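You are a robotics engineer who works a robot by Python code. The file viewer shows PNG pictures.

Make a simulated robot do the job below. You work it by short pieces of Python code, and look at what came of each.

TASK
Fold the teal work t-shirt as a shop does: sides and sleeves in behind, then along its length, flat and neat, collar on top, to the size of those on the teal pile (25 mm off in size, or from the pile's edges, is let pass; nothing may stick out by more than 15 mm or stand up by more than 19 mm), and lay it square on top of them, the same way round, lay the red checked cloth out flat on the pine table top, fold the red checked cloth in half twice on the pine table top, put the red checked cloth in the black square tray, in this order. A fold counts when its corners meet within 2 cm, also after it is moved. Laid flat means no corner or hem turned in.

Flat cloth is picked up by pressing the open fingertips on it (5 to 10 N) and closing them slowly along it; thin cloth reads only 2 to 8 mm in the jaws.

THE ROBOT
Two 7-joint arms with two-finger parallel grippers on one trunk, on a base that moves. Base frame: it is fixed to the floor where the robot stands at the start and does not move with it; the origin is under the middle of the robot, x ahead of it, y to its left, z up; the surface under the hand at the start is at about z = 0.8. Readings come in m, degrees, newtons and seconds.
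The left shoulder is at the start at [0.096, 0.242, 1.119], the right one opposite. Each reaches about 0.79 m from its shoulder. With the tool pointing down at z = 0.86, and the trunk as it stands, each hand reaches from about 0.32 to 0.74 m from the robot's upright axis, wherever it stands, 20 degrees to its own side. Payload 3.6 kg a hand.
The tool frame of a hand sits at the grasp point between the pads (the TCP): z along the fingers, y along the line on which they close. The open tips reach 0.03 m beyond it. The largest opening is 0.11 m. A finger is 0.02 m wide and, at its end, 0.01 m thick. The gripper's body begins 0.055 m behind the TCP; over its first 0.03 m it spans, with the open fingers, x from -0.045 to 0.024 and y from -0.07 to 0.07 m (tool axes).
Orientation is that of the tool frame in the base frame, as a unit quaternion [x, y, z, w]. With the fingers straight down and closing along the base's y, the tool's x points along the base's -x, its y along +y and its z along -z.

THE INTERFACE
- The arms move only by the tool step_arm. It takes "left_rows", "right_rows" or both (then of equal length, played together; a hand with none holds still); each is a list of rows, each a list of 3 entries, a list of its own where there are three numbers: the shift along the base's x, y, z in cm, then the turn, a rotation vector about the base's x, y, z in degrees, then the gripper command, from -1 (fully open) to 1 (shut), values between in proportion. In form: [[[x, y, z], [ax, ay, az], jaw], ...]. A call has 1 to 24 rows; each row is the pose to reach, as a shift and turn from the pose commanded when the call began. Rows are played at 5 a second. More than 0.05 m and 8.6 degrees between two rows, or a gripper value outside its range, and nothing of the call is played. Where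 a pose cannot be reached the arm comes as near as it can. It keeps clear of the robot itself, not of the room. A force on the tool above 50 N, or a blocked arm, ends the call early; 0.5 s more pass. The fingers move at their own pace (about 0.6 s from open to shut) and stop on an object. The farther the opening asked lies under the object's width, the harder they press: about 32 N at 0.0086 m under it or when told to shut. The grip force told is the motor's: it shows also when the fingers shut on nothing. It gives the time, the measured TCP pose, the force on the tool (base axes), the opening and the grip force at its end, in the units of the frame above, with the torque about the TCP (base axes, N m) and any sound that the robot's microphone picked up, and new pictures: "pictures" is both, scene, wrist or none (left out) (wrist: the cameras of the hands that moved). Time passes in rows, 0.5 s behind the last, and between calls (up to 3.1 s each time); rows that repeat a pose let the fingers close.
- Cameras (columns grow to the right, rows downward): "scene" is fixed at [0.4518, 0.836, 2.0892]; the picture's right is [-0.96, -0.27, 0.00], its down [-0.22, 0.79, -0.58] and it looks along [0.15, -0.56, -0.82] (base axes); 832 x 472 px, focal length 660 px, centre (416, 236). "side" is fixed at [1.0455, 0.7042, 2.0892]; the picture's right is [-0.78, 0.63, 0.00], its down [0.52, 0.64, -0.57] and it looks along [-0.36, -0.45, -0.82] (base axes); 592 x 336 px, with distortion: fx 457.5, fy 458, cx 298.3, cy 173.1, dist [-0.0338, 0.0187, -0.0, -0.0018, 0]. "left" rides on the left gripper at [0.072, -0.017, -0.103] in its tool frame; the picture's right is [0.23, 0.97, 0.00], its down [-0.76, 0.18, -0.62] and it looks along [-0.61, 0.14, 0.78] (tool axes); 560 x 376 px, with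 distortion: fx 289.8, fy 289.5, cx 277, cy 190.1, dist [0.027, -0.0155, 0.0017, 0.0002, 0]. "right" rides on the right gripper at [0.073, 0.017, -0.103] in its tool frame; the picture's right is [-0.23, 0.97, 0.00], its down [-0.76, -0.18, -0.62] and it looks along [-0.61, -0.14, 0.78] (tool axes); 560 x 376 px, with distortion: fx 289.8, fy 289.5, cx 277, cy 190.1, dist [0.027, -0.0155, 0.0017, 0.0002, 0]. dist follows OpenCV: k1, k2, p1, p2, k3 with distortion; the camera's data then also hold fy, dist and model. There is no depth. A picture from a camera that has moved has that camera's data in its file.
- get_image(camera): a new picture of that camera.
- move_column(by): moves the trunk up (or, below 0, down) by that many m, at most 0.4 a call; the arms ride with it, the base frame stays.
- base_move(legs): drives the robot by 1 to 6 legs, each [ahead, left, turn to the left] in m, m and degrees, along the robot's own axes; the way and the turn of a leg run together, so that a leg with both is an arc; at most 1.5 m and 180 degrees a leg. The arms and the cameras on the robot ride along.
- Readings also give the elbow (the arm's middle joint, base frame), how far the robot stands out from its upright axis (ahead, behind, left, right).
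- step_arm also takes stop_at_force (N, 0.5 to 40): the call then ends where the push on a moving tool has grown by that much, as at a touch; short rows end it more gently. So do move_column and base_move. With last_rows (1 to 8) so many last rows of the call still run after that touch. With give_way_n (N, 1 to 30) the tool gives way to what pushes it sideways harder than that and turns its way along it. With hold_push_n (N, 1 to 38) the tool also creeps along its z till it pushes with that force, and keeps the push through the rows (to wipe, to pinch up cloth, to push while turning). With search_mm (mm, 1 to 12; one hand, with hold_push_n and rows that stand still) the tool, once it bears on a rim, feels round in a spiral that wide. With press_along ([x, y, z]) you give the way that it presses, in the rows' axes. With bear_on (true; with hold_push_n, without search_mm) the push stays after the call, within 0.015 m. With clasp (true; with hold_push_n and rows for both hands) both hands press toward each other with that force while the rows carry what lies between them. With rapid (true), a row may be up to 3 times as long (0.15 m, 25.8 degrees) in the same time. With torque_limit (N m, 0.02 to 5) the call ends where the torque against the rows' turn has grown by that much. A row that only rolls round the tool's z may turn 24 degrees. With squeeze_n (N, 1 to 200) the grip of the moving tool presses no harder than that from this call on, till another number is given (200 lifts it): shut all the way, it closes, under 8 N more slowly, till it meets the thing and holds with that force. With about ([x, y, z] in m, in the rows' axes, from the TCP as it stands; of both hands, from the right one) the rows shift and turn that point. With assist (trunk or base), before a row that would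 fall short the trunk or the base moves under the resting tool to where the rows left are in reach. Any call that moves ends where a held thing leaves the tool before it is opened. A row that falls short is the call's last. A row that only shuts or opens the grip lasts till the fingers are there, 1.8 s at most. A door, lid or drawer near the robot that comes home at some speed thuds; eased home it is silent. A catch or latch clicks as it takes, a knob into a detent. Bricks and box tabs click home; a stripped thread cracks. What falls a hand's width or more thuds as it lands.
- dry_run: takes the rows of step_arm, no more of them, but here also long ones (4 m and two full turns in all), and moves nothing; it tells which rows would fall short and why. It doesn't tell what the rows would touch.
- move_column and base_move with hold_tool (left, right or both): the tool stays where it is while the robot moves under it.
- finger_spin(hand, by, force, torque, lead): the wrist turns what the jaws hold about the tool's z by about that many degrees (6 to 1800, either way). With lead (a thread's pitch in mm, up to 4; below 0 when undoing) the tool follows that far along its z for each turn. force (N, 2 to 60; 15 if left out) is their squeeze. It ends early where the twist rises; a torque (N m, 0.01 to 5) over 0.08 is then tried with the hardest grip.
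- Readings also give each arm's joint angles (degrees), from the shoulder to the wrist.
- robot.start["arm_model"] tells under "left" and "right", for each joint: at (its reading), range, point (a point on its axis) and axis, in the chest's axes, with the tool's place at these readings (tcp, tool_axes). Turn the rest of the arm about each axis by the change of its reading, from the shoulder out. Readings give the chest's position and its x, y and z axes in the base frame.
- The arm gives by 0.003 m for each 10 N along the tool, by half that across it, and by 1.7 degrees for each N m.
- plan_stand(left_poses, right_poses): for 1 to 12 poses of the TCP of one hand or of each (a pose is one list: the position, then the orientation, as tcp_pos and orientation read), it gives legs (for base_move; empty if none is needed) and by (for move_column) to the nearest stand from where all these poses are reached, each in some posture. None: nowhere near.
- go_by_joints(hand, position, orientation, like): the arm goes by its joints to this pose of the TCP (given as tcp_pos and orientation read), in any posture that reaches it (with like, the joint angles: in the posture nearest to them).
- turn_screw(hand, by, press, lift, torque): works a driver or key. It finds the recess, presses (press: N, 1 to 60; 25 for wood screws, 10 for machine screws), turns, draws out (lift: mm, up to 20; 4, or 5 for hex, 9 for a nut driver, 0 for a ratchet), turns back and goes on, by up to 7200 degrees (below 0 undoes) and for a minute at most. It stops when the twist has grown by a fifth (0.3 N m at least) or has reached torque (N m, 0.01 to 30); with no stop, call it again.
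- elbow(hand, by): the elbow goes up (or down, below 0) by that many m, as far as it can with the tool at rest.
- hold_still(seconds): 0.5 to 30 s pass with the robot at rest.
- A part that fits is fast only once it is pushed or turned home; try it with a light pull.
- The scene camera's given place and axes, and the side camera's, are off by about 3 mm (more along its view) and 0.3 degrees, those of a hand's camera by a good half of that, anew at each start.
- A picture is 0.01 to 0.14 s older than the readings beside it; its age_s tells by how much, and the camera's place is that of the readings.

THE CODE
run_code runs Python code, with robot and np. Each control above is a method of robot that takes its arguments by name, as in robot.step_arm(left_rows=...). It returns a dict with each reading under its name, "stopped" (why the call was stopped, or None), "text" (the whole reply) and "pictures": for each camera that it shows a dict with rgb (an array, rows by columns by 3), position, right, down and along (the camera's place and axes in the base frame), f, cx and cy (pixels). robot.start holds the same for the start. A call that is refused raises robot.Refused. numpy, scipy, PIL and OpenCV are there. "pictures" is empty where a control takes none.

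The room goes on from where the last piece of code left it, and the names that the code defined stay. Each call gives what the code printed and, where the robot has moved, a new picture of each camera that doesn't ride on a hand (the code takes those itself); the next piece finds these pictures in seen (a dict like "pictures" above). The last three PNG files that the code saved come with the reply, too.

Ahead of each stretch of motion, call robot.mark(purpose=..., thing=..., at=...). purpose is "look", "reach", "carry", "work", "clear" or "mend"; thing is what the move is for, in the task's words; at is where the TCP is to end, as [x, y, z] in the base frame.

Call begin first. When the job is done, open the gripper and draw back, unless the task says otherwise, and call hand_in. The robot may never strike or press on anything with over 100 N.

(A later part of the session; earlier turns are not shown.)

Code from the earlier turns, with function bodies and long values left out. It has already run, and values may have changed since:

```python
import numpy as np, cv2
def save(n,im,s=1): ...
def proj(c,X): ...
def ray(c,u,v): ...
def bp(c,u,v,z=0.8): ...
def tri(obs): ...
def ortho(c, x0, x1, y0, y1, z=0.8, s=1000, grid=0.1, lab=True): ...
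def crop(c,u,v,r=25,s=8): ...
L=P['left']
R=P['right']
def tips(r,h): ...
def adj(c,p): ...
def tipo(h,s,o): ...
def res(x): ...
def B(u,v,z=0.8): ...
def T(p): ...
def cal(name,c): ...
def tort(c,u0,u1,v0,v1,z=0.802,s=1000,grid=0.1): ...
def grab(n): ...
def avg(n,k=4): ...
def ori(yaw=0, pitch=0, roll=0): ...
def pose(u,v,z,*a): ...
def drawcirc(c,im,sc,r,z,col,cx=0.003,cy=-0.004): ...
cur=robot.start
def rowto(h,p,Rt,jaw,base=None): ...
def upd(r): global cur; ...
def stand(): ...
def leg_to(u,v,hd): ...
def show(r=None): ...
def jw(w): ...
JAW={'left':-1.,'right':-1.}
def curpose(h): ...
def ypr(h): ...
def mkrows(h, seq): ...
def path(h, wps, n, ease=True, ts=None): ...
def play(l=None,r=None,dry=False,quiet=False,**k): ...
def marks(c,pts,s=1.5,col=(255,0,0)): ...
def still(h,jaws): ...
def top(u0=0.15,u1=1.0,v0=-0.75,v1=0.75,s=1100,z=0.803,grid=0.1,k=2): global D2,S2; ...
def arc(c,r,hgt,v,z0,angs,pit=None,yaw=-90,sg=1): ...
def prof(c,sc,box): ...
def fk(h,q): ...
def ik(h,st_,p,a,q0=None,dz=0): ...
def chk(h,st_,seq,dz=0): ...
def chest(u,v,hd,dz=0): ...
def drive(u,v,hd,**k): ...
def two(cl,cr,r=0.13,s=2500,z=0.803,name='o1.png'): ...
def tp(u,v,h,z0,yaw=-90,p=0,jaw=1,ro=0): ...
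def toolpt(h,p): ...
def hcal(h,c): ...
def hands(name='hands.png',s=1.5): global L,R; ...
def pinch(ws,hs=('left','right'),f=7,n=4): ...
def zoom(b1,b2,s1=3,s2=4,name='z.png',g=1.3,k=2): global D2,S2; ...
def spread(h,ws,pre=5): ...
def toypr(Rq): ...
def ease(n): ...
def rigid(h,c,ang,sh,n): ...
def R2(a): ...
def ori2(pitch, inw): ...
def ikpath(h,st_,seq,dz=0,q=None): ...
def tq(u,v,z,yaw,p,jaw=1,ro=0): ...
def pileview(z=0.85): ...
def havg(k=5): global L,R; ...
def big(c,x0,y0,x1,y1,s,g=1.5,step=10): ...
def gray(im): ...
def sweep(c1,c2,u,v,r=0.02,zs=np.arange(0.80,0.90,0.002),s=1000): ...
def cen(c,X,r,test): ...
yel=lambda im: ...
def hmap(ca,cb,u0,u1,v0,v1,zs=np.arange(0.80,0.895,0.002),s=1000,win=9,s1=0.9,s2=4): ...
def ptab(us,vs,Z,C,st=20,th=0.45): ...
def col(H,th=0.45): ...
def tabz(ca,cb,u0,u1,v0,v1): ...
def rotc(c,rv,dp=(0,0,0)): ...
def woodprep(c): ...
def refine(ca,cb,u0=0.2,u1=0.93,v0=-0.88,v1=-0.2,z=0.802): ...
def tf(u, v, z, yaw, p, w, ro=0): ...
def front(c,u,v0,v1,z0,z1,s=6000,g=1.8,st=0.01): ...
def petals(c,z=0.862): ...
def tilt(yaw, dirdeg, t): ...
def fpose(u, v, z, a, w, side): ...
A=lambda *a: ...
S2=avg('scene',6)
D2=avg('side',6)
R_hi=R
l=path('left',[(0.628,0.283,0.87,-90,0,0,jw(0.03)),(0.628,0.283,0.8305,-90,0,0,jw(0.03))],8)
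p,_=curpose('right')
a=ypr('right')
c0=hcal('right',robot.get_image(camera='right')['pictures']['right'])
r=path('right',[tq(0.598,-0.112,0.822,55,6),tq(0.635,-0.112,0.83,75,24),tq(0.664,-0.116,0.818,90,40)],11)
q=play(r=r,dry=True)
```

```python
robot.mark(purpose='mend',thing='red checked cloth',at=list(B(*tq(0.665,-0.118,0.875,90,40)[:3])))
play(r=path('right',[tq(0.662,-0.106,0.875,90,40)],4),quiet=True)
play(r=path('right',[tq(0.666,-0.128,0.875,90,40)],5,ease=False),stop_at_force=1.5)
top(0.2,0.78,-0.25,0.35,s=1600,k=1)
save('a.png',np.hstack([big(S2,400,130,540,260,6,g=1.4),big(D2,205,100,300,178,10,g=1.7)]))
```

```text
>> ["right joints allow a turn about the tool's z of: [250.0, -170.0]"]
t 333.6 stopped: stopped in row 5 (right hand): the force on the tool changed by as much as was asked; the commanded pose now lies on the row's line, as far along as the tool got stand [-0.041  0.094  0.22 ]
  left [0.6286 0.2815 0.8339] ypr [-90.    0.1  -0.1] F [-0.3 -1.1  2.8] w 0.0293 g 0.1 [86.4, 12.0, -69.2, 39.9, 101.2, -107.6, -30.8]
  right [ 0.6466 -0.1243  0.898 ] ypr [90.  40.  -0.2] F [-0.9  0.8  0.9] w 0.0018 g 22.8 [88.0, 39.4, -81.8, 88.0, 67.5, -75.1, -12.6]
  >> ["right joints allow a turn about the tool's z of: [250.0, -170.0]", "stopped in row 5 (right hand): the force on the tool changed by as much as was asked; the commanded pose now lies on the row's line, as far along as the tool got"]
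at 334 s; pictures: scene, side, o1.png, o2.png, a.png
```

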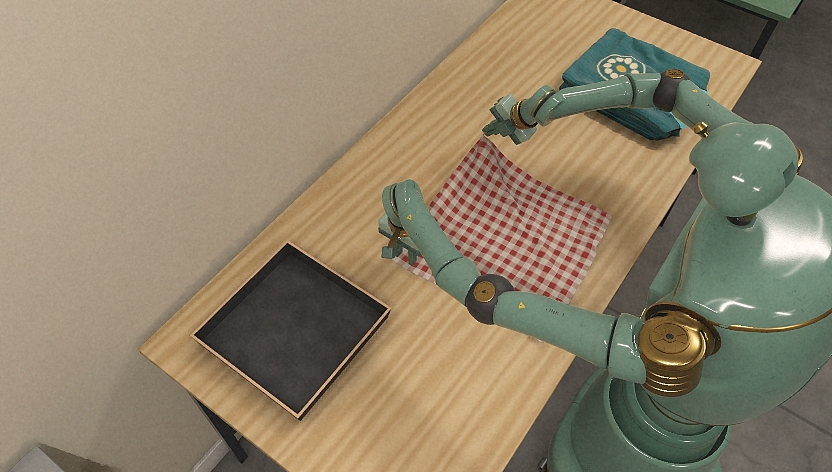

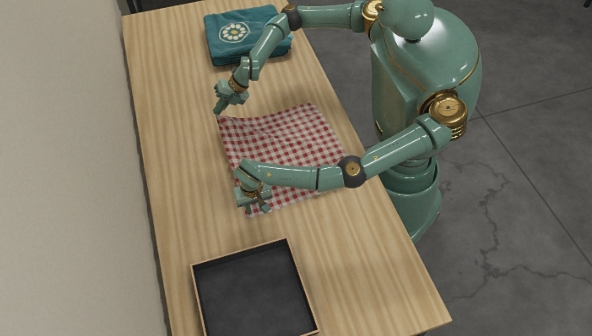

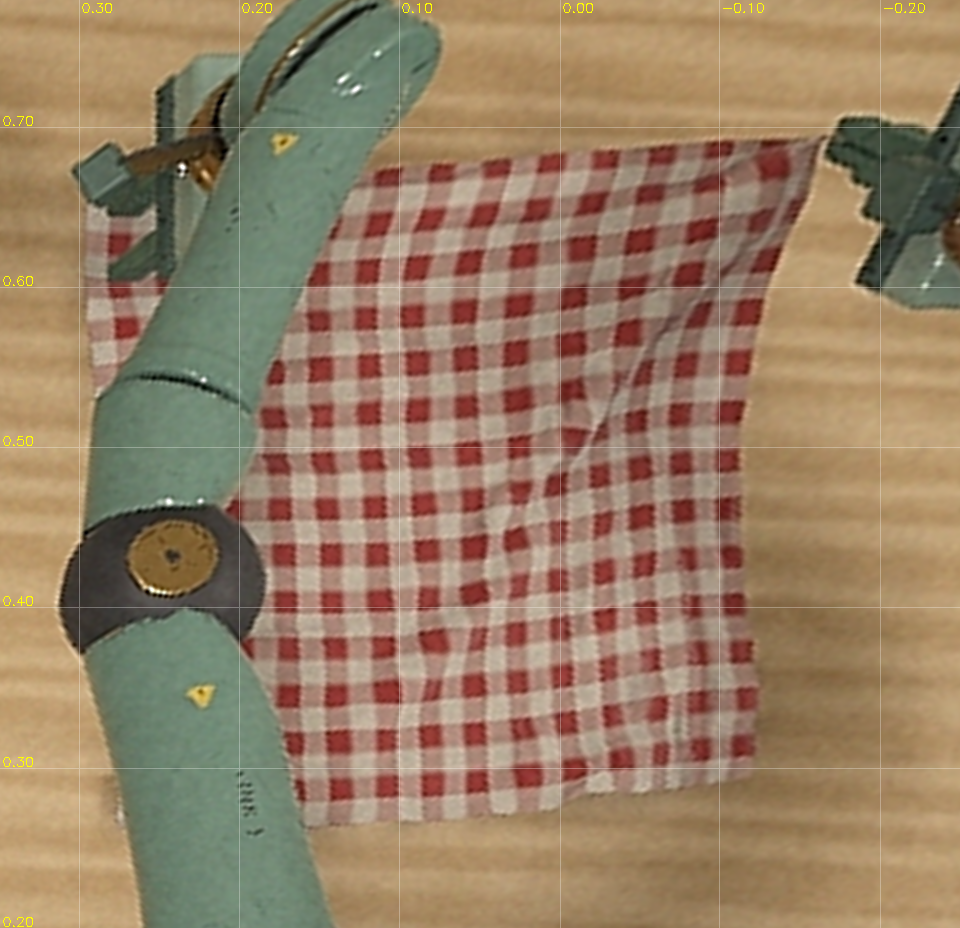

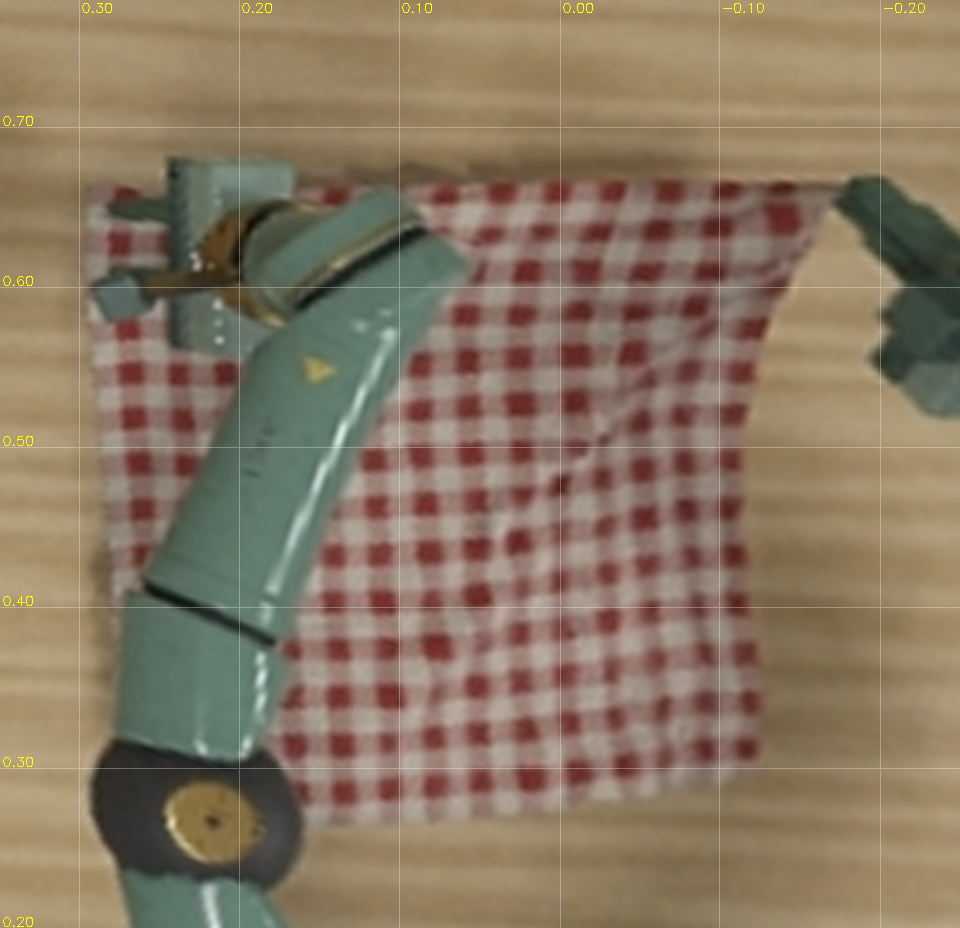

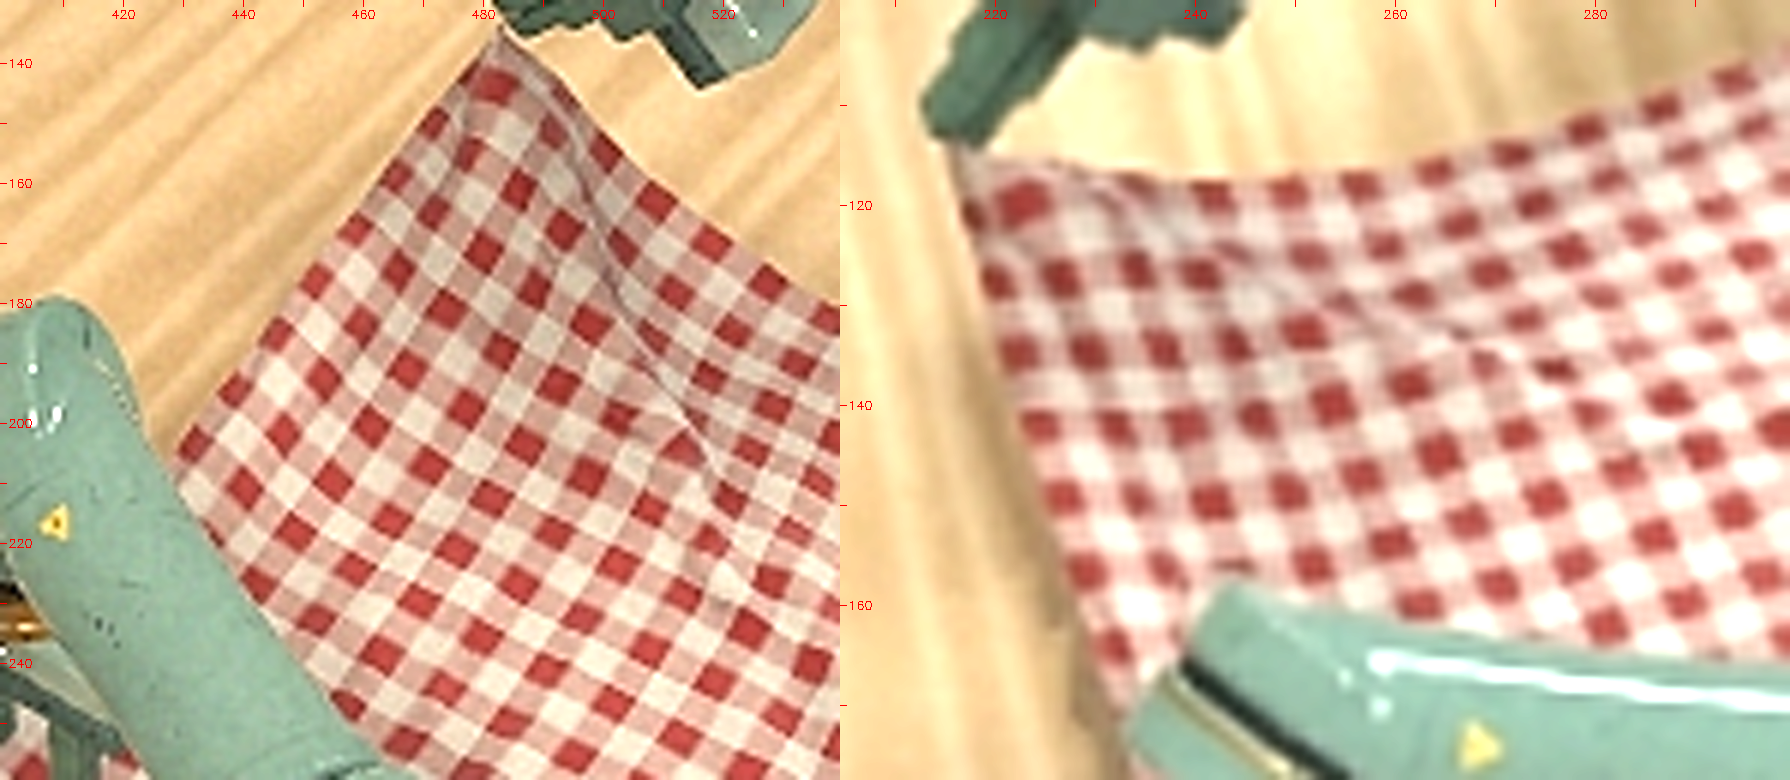

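```python
r=path('right',[tq(0.69,-0.126,0.845,90,42),tq(0.705,-0.1265,0.814,90,44)],6)
P=r[-1][0];a=r[-1][1]
r+=[(P+[0.003,0,0.003],a,jw(0.011)),(P+[0.005,-0.002,0.005],a,jw(0.016)),(P+[0.007,-0.014,0.006],a,jw(0.018)),(P+[0.008,-0.03,0.012],a,jw(0.02))]
e0=P+[0.008,-0.03,0.012];e1=np.array([0.655,-0.14,0.96])
for s in(0.15,0.35,0.58,0.8,0.95,1): r.append((e0+(e1-e0)*s,A(90,44-26*s,0),jw(0.02+0.014*s)))
pl,_=curpose('left');l=[(pl,A(-90,0,0),JAW['left'])]*10
for s in(0.1,0.3,0.55,0.8,0.95,1): l.append((pl+A(0,0,0.125)*s,A(-90,10*s,0),jw(0.03+0.004*s)))
q=play(l,r,dry=True)
if 'every row' in q['text']:
    robot.mark(purpose='clear',thing='red checked cloth',at=list(B(*e1)))
    play(l,r);havg(3);top(0.2,0.78,-0.25,0.35,s=1600,k=2)
    save('h.png',np.clip(cv2.resize(np.hstack([L['rgb'][0:280],R['rgb'][0:280]]),None,fx=1.7,fy=1.7,interpolation=cv2.INTER_CUBIC)*1.3,0,255).astype(np.uint8))
```

```text
every row is in reach
t 338.3 stopped: None stand [-0.041  0.094  0.22 ]
  left [0.6286 0.2819 0.9578] ypr [-89.8  10.   -0. ] F [ 0.4 -0.1 -0.2] w 0.0323 g 0.2 [94.2, 21.3, -67.4, 61.9, 107.1, -117.2, -14.8]
  right [ 0.6551 -0.1403  0.9597] ypr [89.9 17.7 -0. ] F [-0.5 -0.5  0.6] w 0.0337 g 0.0 [100.0, 30.3, -80.5, 64.2, 104.8, -98.4, -25.8]
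  >> ["left joints allow a turn about the tool's z of: [160.0, -190.0]", "right joints allow a turn about the tool's z of: [200.0, -140.0]"]
at 338 s; pictures: scene, side, o1.png, o2.png, h.png
```

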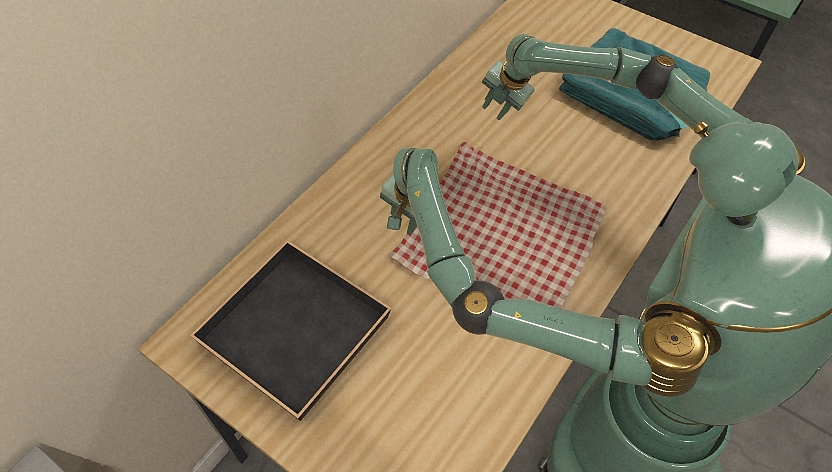

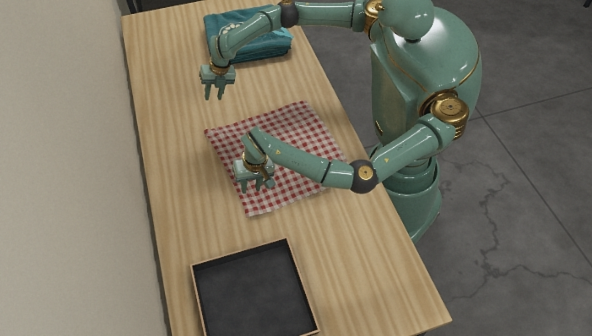

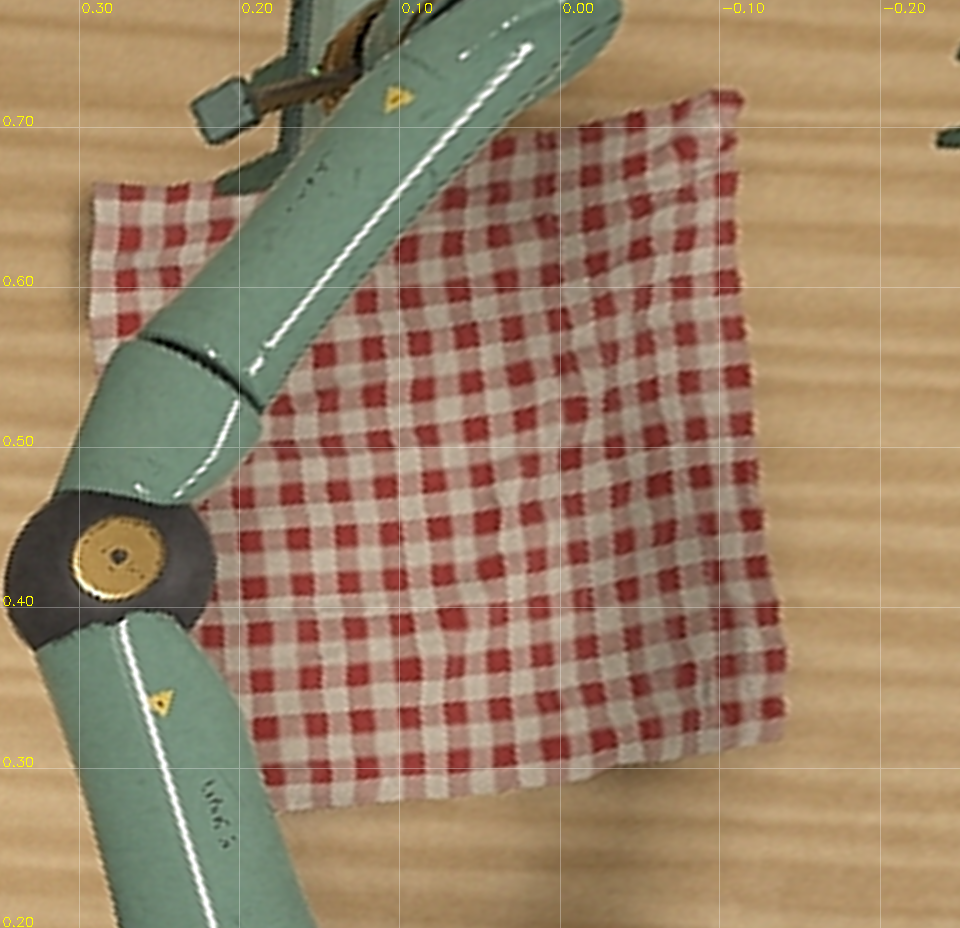

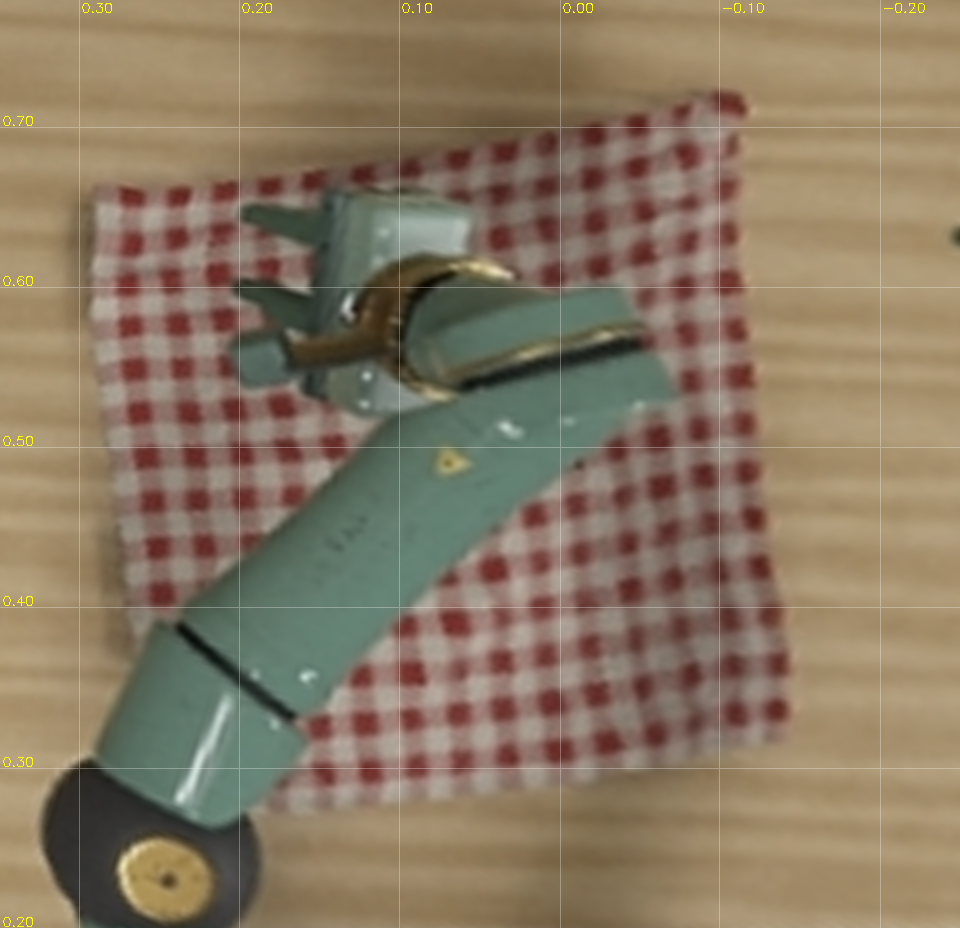

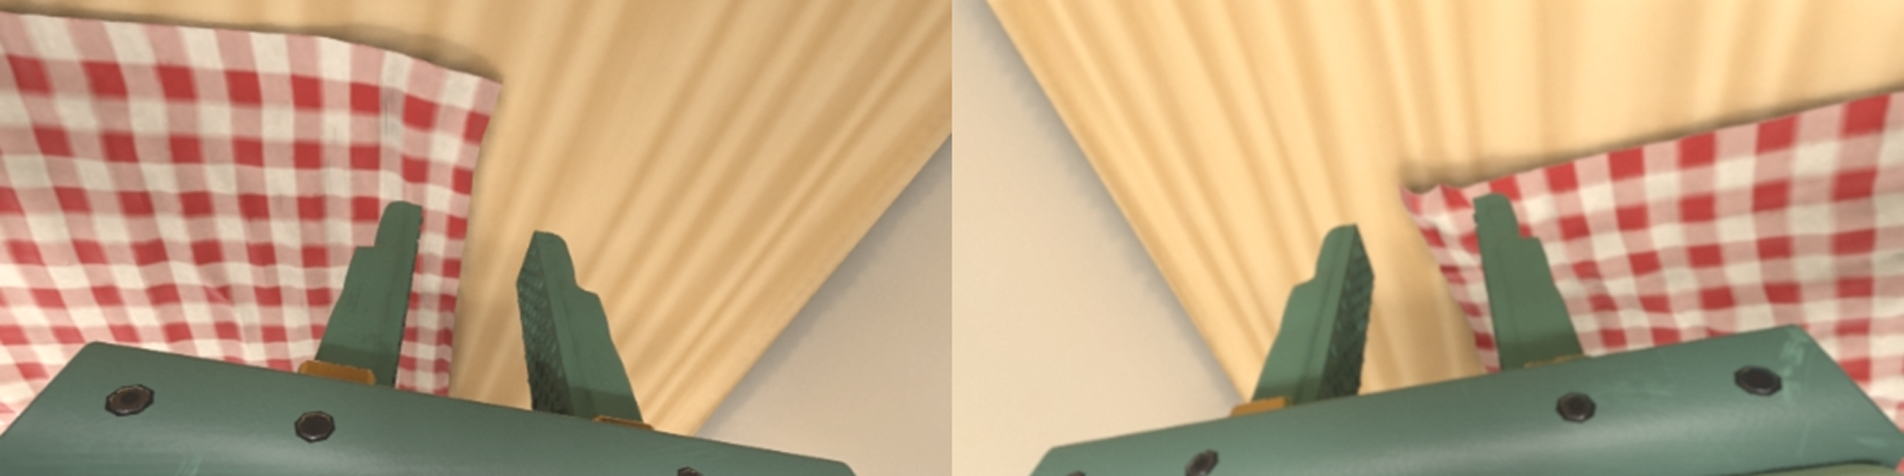

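```python
havg(6);S2=avg('scene',6);D2=avg('side',6)
save('b.png',np.hstack([big(R,245,85,345,175,9,g=1.4),big(S2,445,130,490,175,18,g=1.4)]))
save('a.png',big(D2,195,90,360,225,9,g=1.6))
save('c.png',big(S2,380,130,620,350,6,g=1.3))
```

```text
at 338 s; pictures: b.png, a.png, c.png
```

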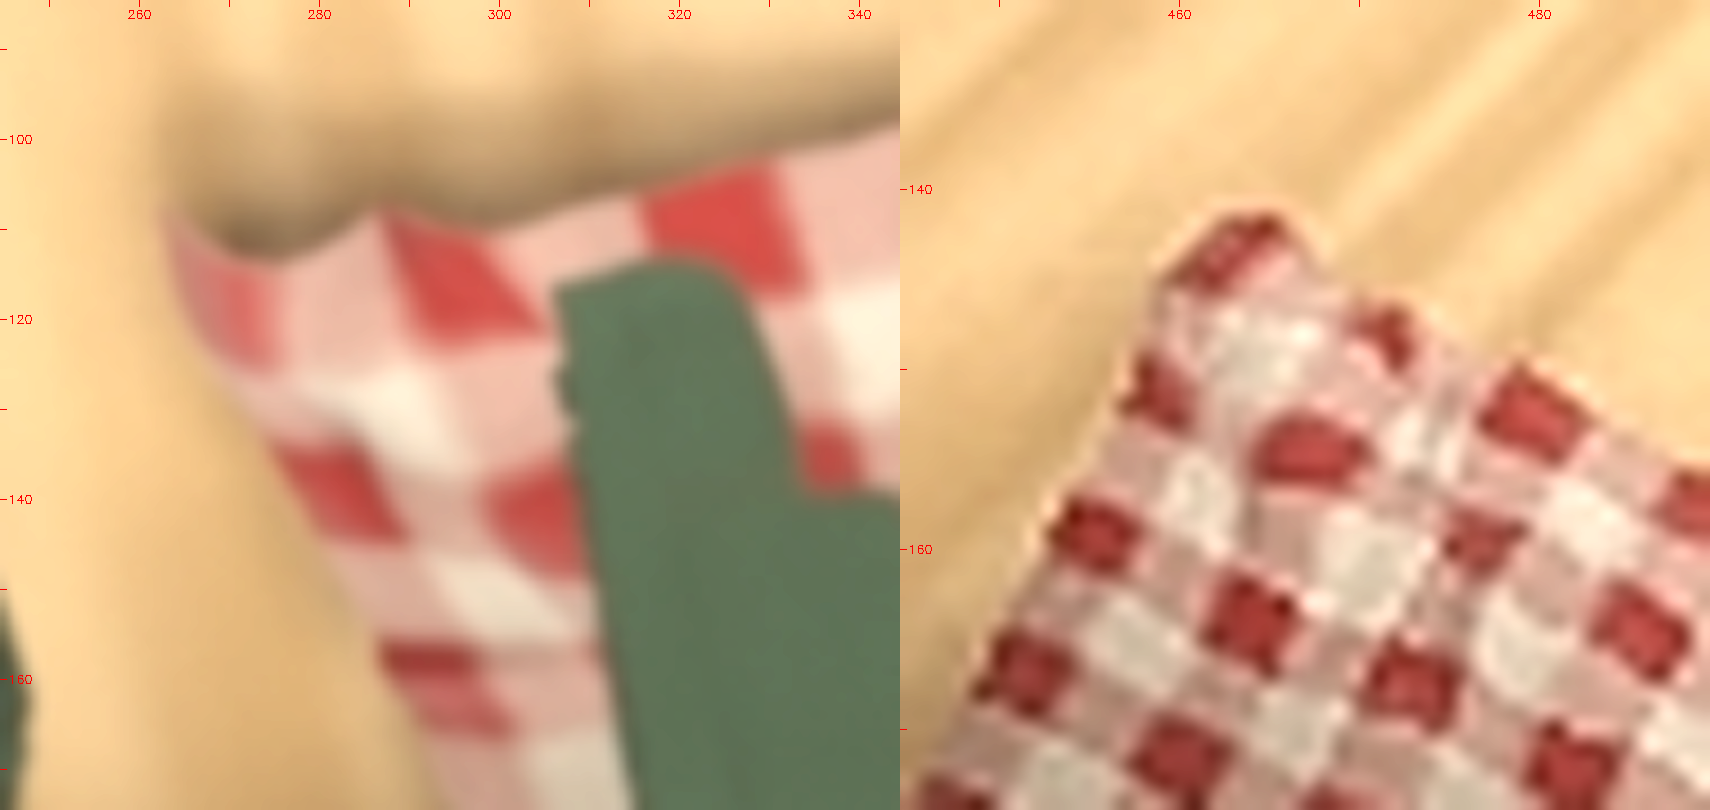

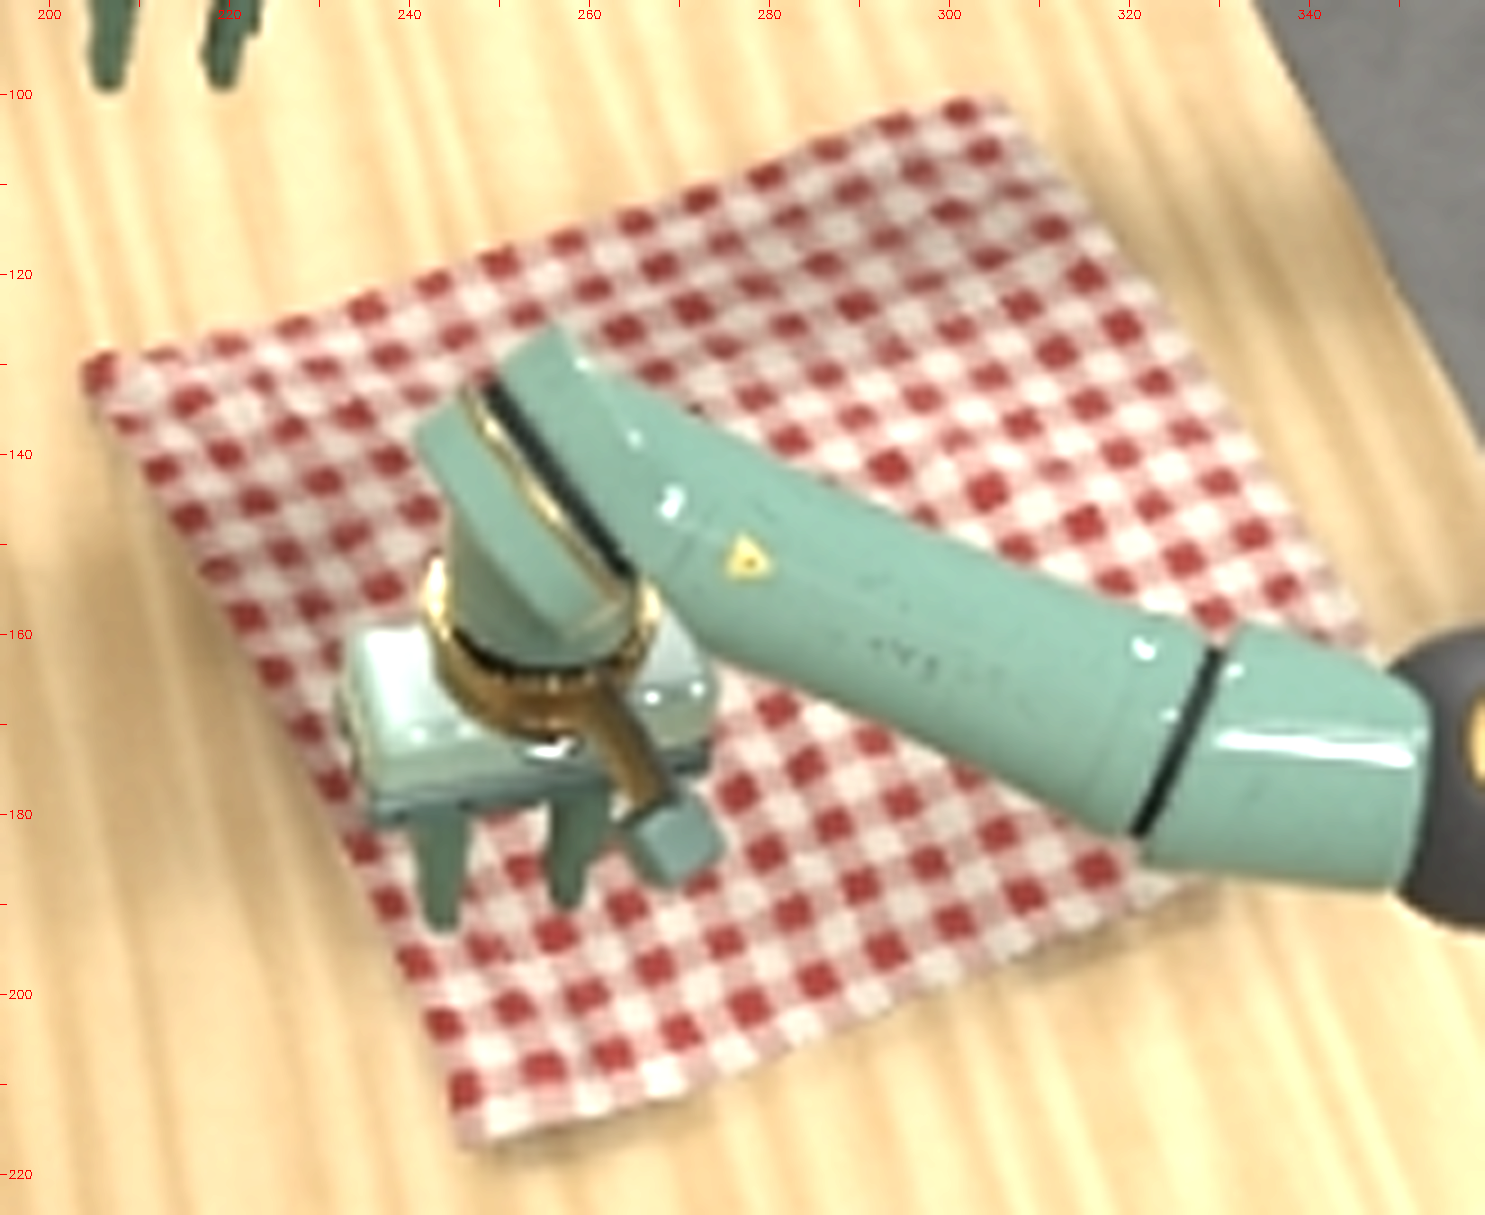

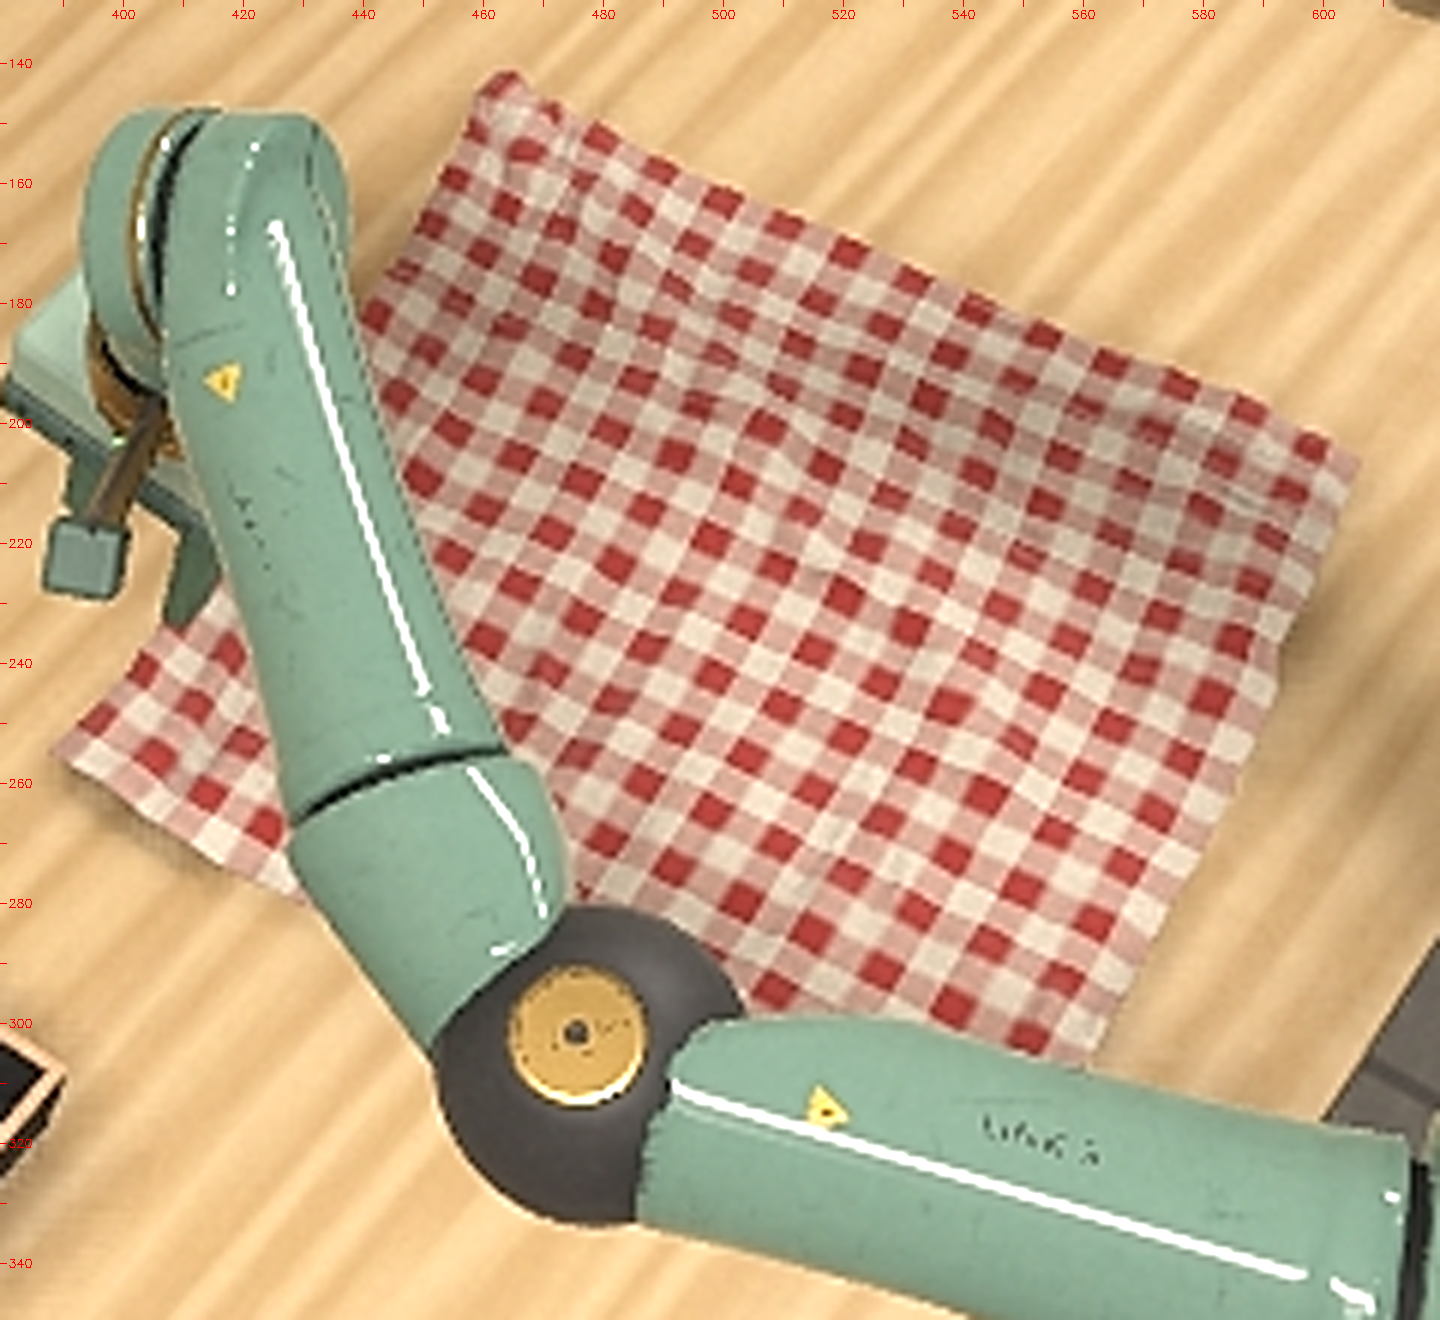

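```python
robot.mark(purpose='reach',thing='red checked cloth',at=list(B(0.36,-0.108,0.835)))
drive(-0.335,0.075,0)
havg(3);top(0.15,0.78,-0.25,0.35,s=1500,k=3)
save('h.png',np.clip(np.hstack([tort(L,0.17,0.45,0.08,0.36,z=0.803,s=3000,grid=0.02),tort(R,0.17,0.45,-0.22,0.06,z=0.803,s=3000,grid=0.02)])*1.2,0,255).astype(np.uint8))
```

```text
t 340.7 stopped: None stand [-0.343  0.072 -0.38 ]
  left [0.3284 0.2559 0.9586] ypr [-90.4  10.1  -0.1] F [ 0.4 -0.2 -0.5] w 0.0323 g 0.0 [94.2, 21.3, -67.4, 61.9, 107.1, -117.2, -14.8]
  right [ 0.3492 -0.1669  0.9603] ypr [89.3 17.6 -0.2] F [-0.6 -0.4  0.8] w 0.0337 g 0.0 [100.0, 30.4, -80.5, 64.4, 104.8, -98.4, -25.7]
at 341 s; pictures: scene, side, o1.png, o2.png, h.png
```

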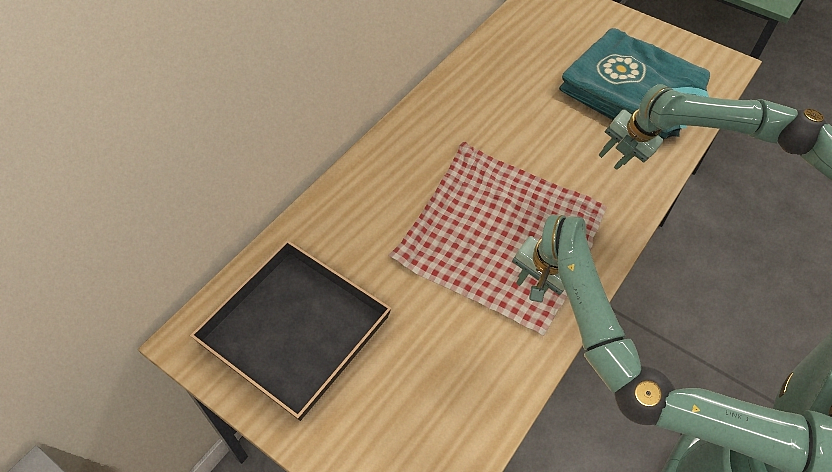

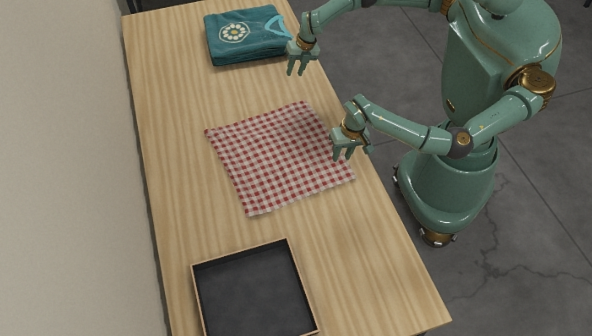

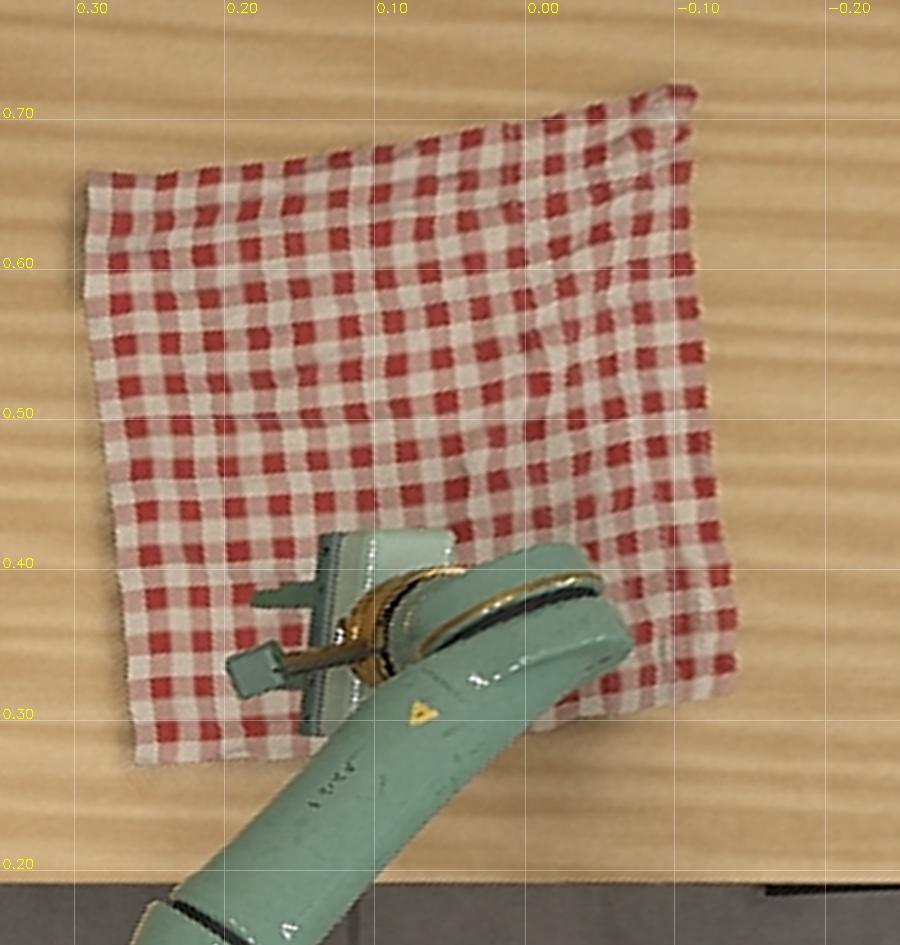

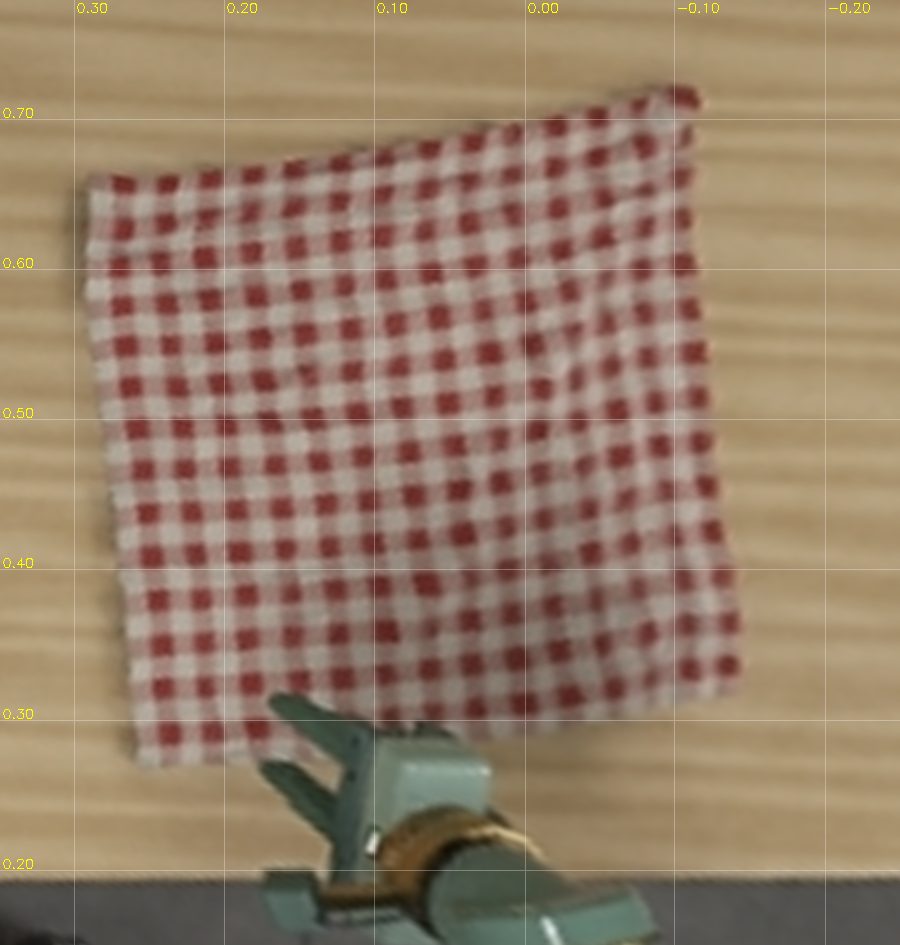

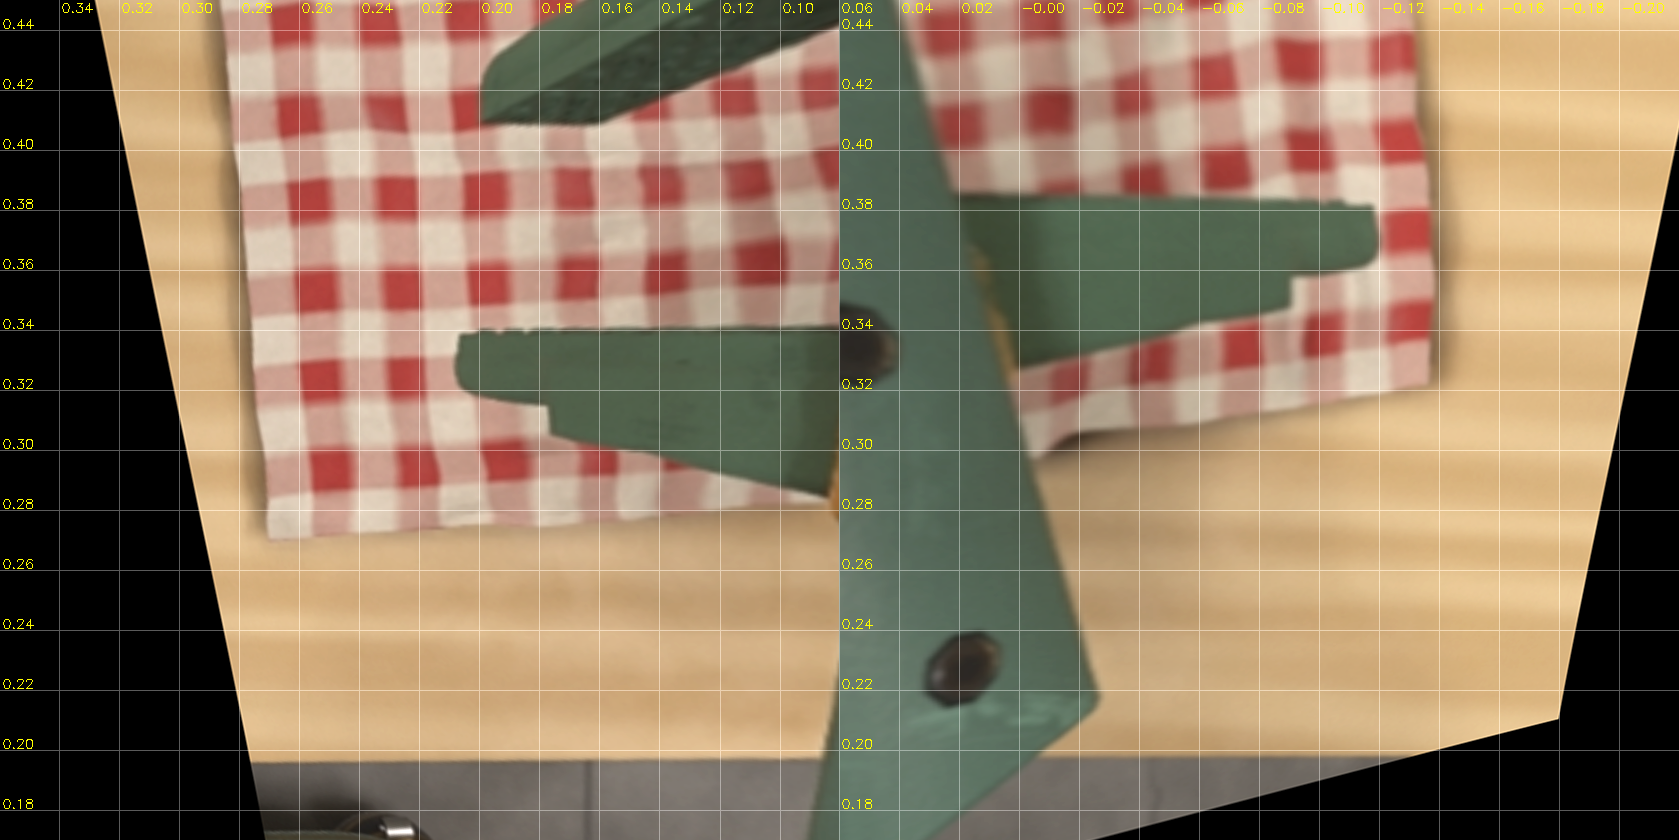

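```python
show()
top(0.1,0.95,-0.4,0.8,s=900)
hands()
```

```text
t 340.7 stopped: None stand [-0.343  0.072 -0.38 ]
  left [0.3284 0.2559 0.9586] ypr [-90.4  10.1  -0.1] F [ 0.4 -0.2 -0.5] w 0.0323 g 0.0 [94.2, 21.3, -67.4, 61.9, 107.1, -117.2, -14.8]
  right [ 0.3492 -0.1669  0.9603] ypr [89.3 17.6 -0.2] F [-0.6 -0.4  0.8] w 0.0337 g 0.0 [100.0, 30.4, -80.5, 64.4, 104.8, -98.4, -25.7]
at 341 s; pictures: o1.png, o2.png, hands.png
```

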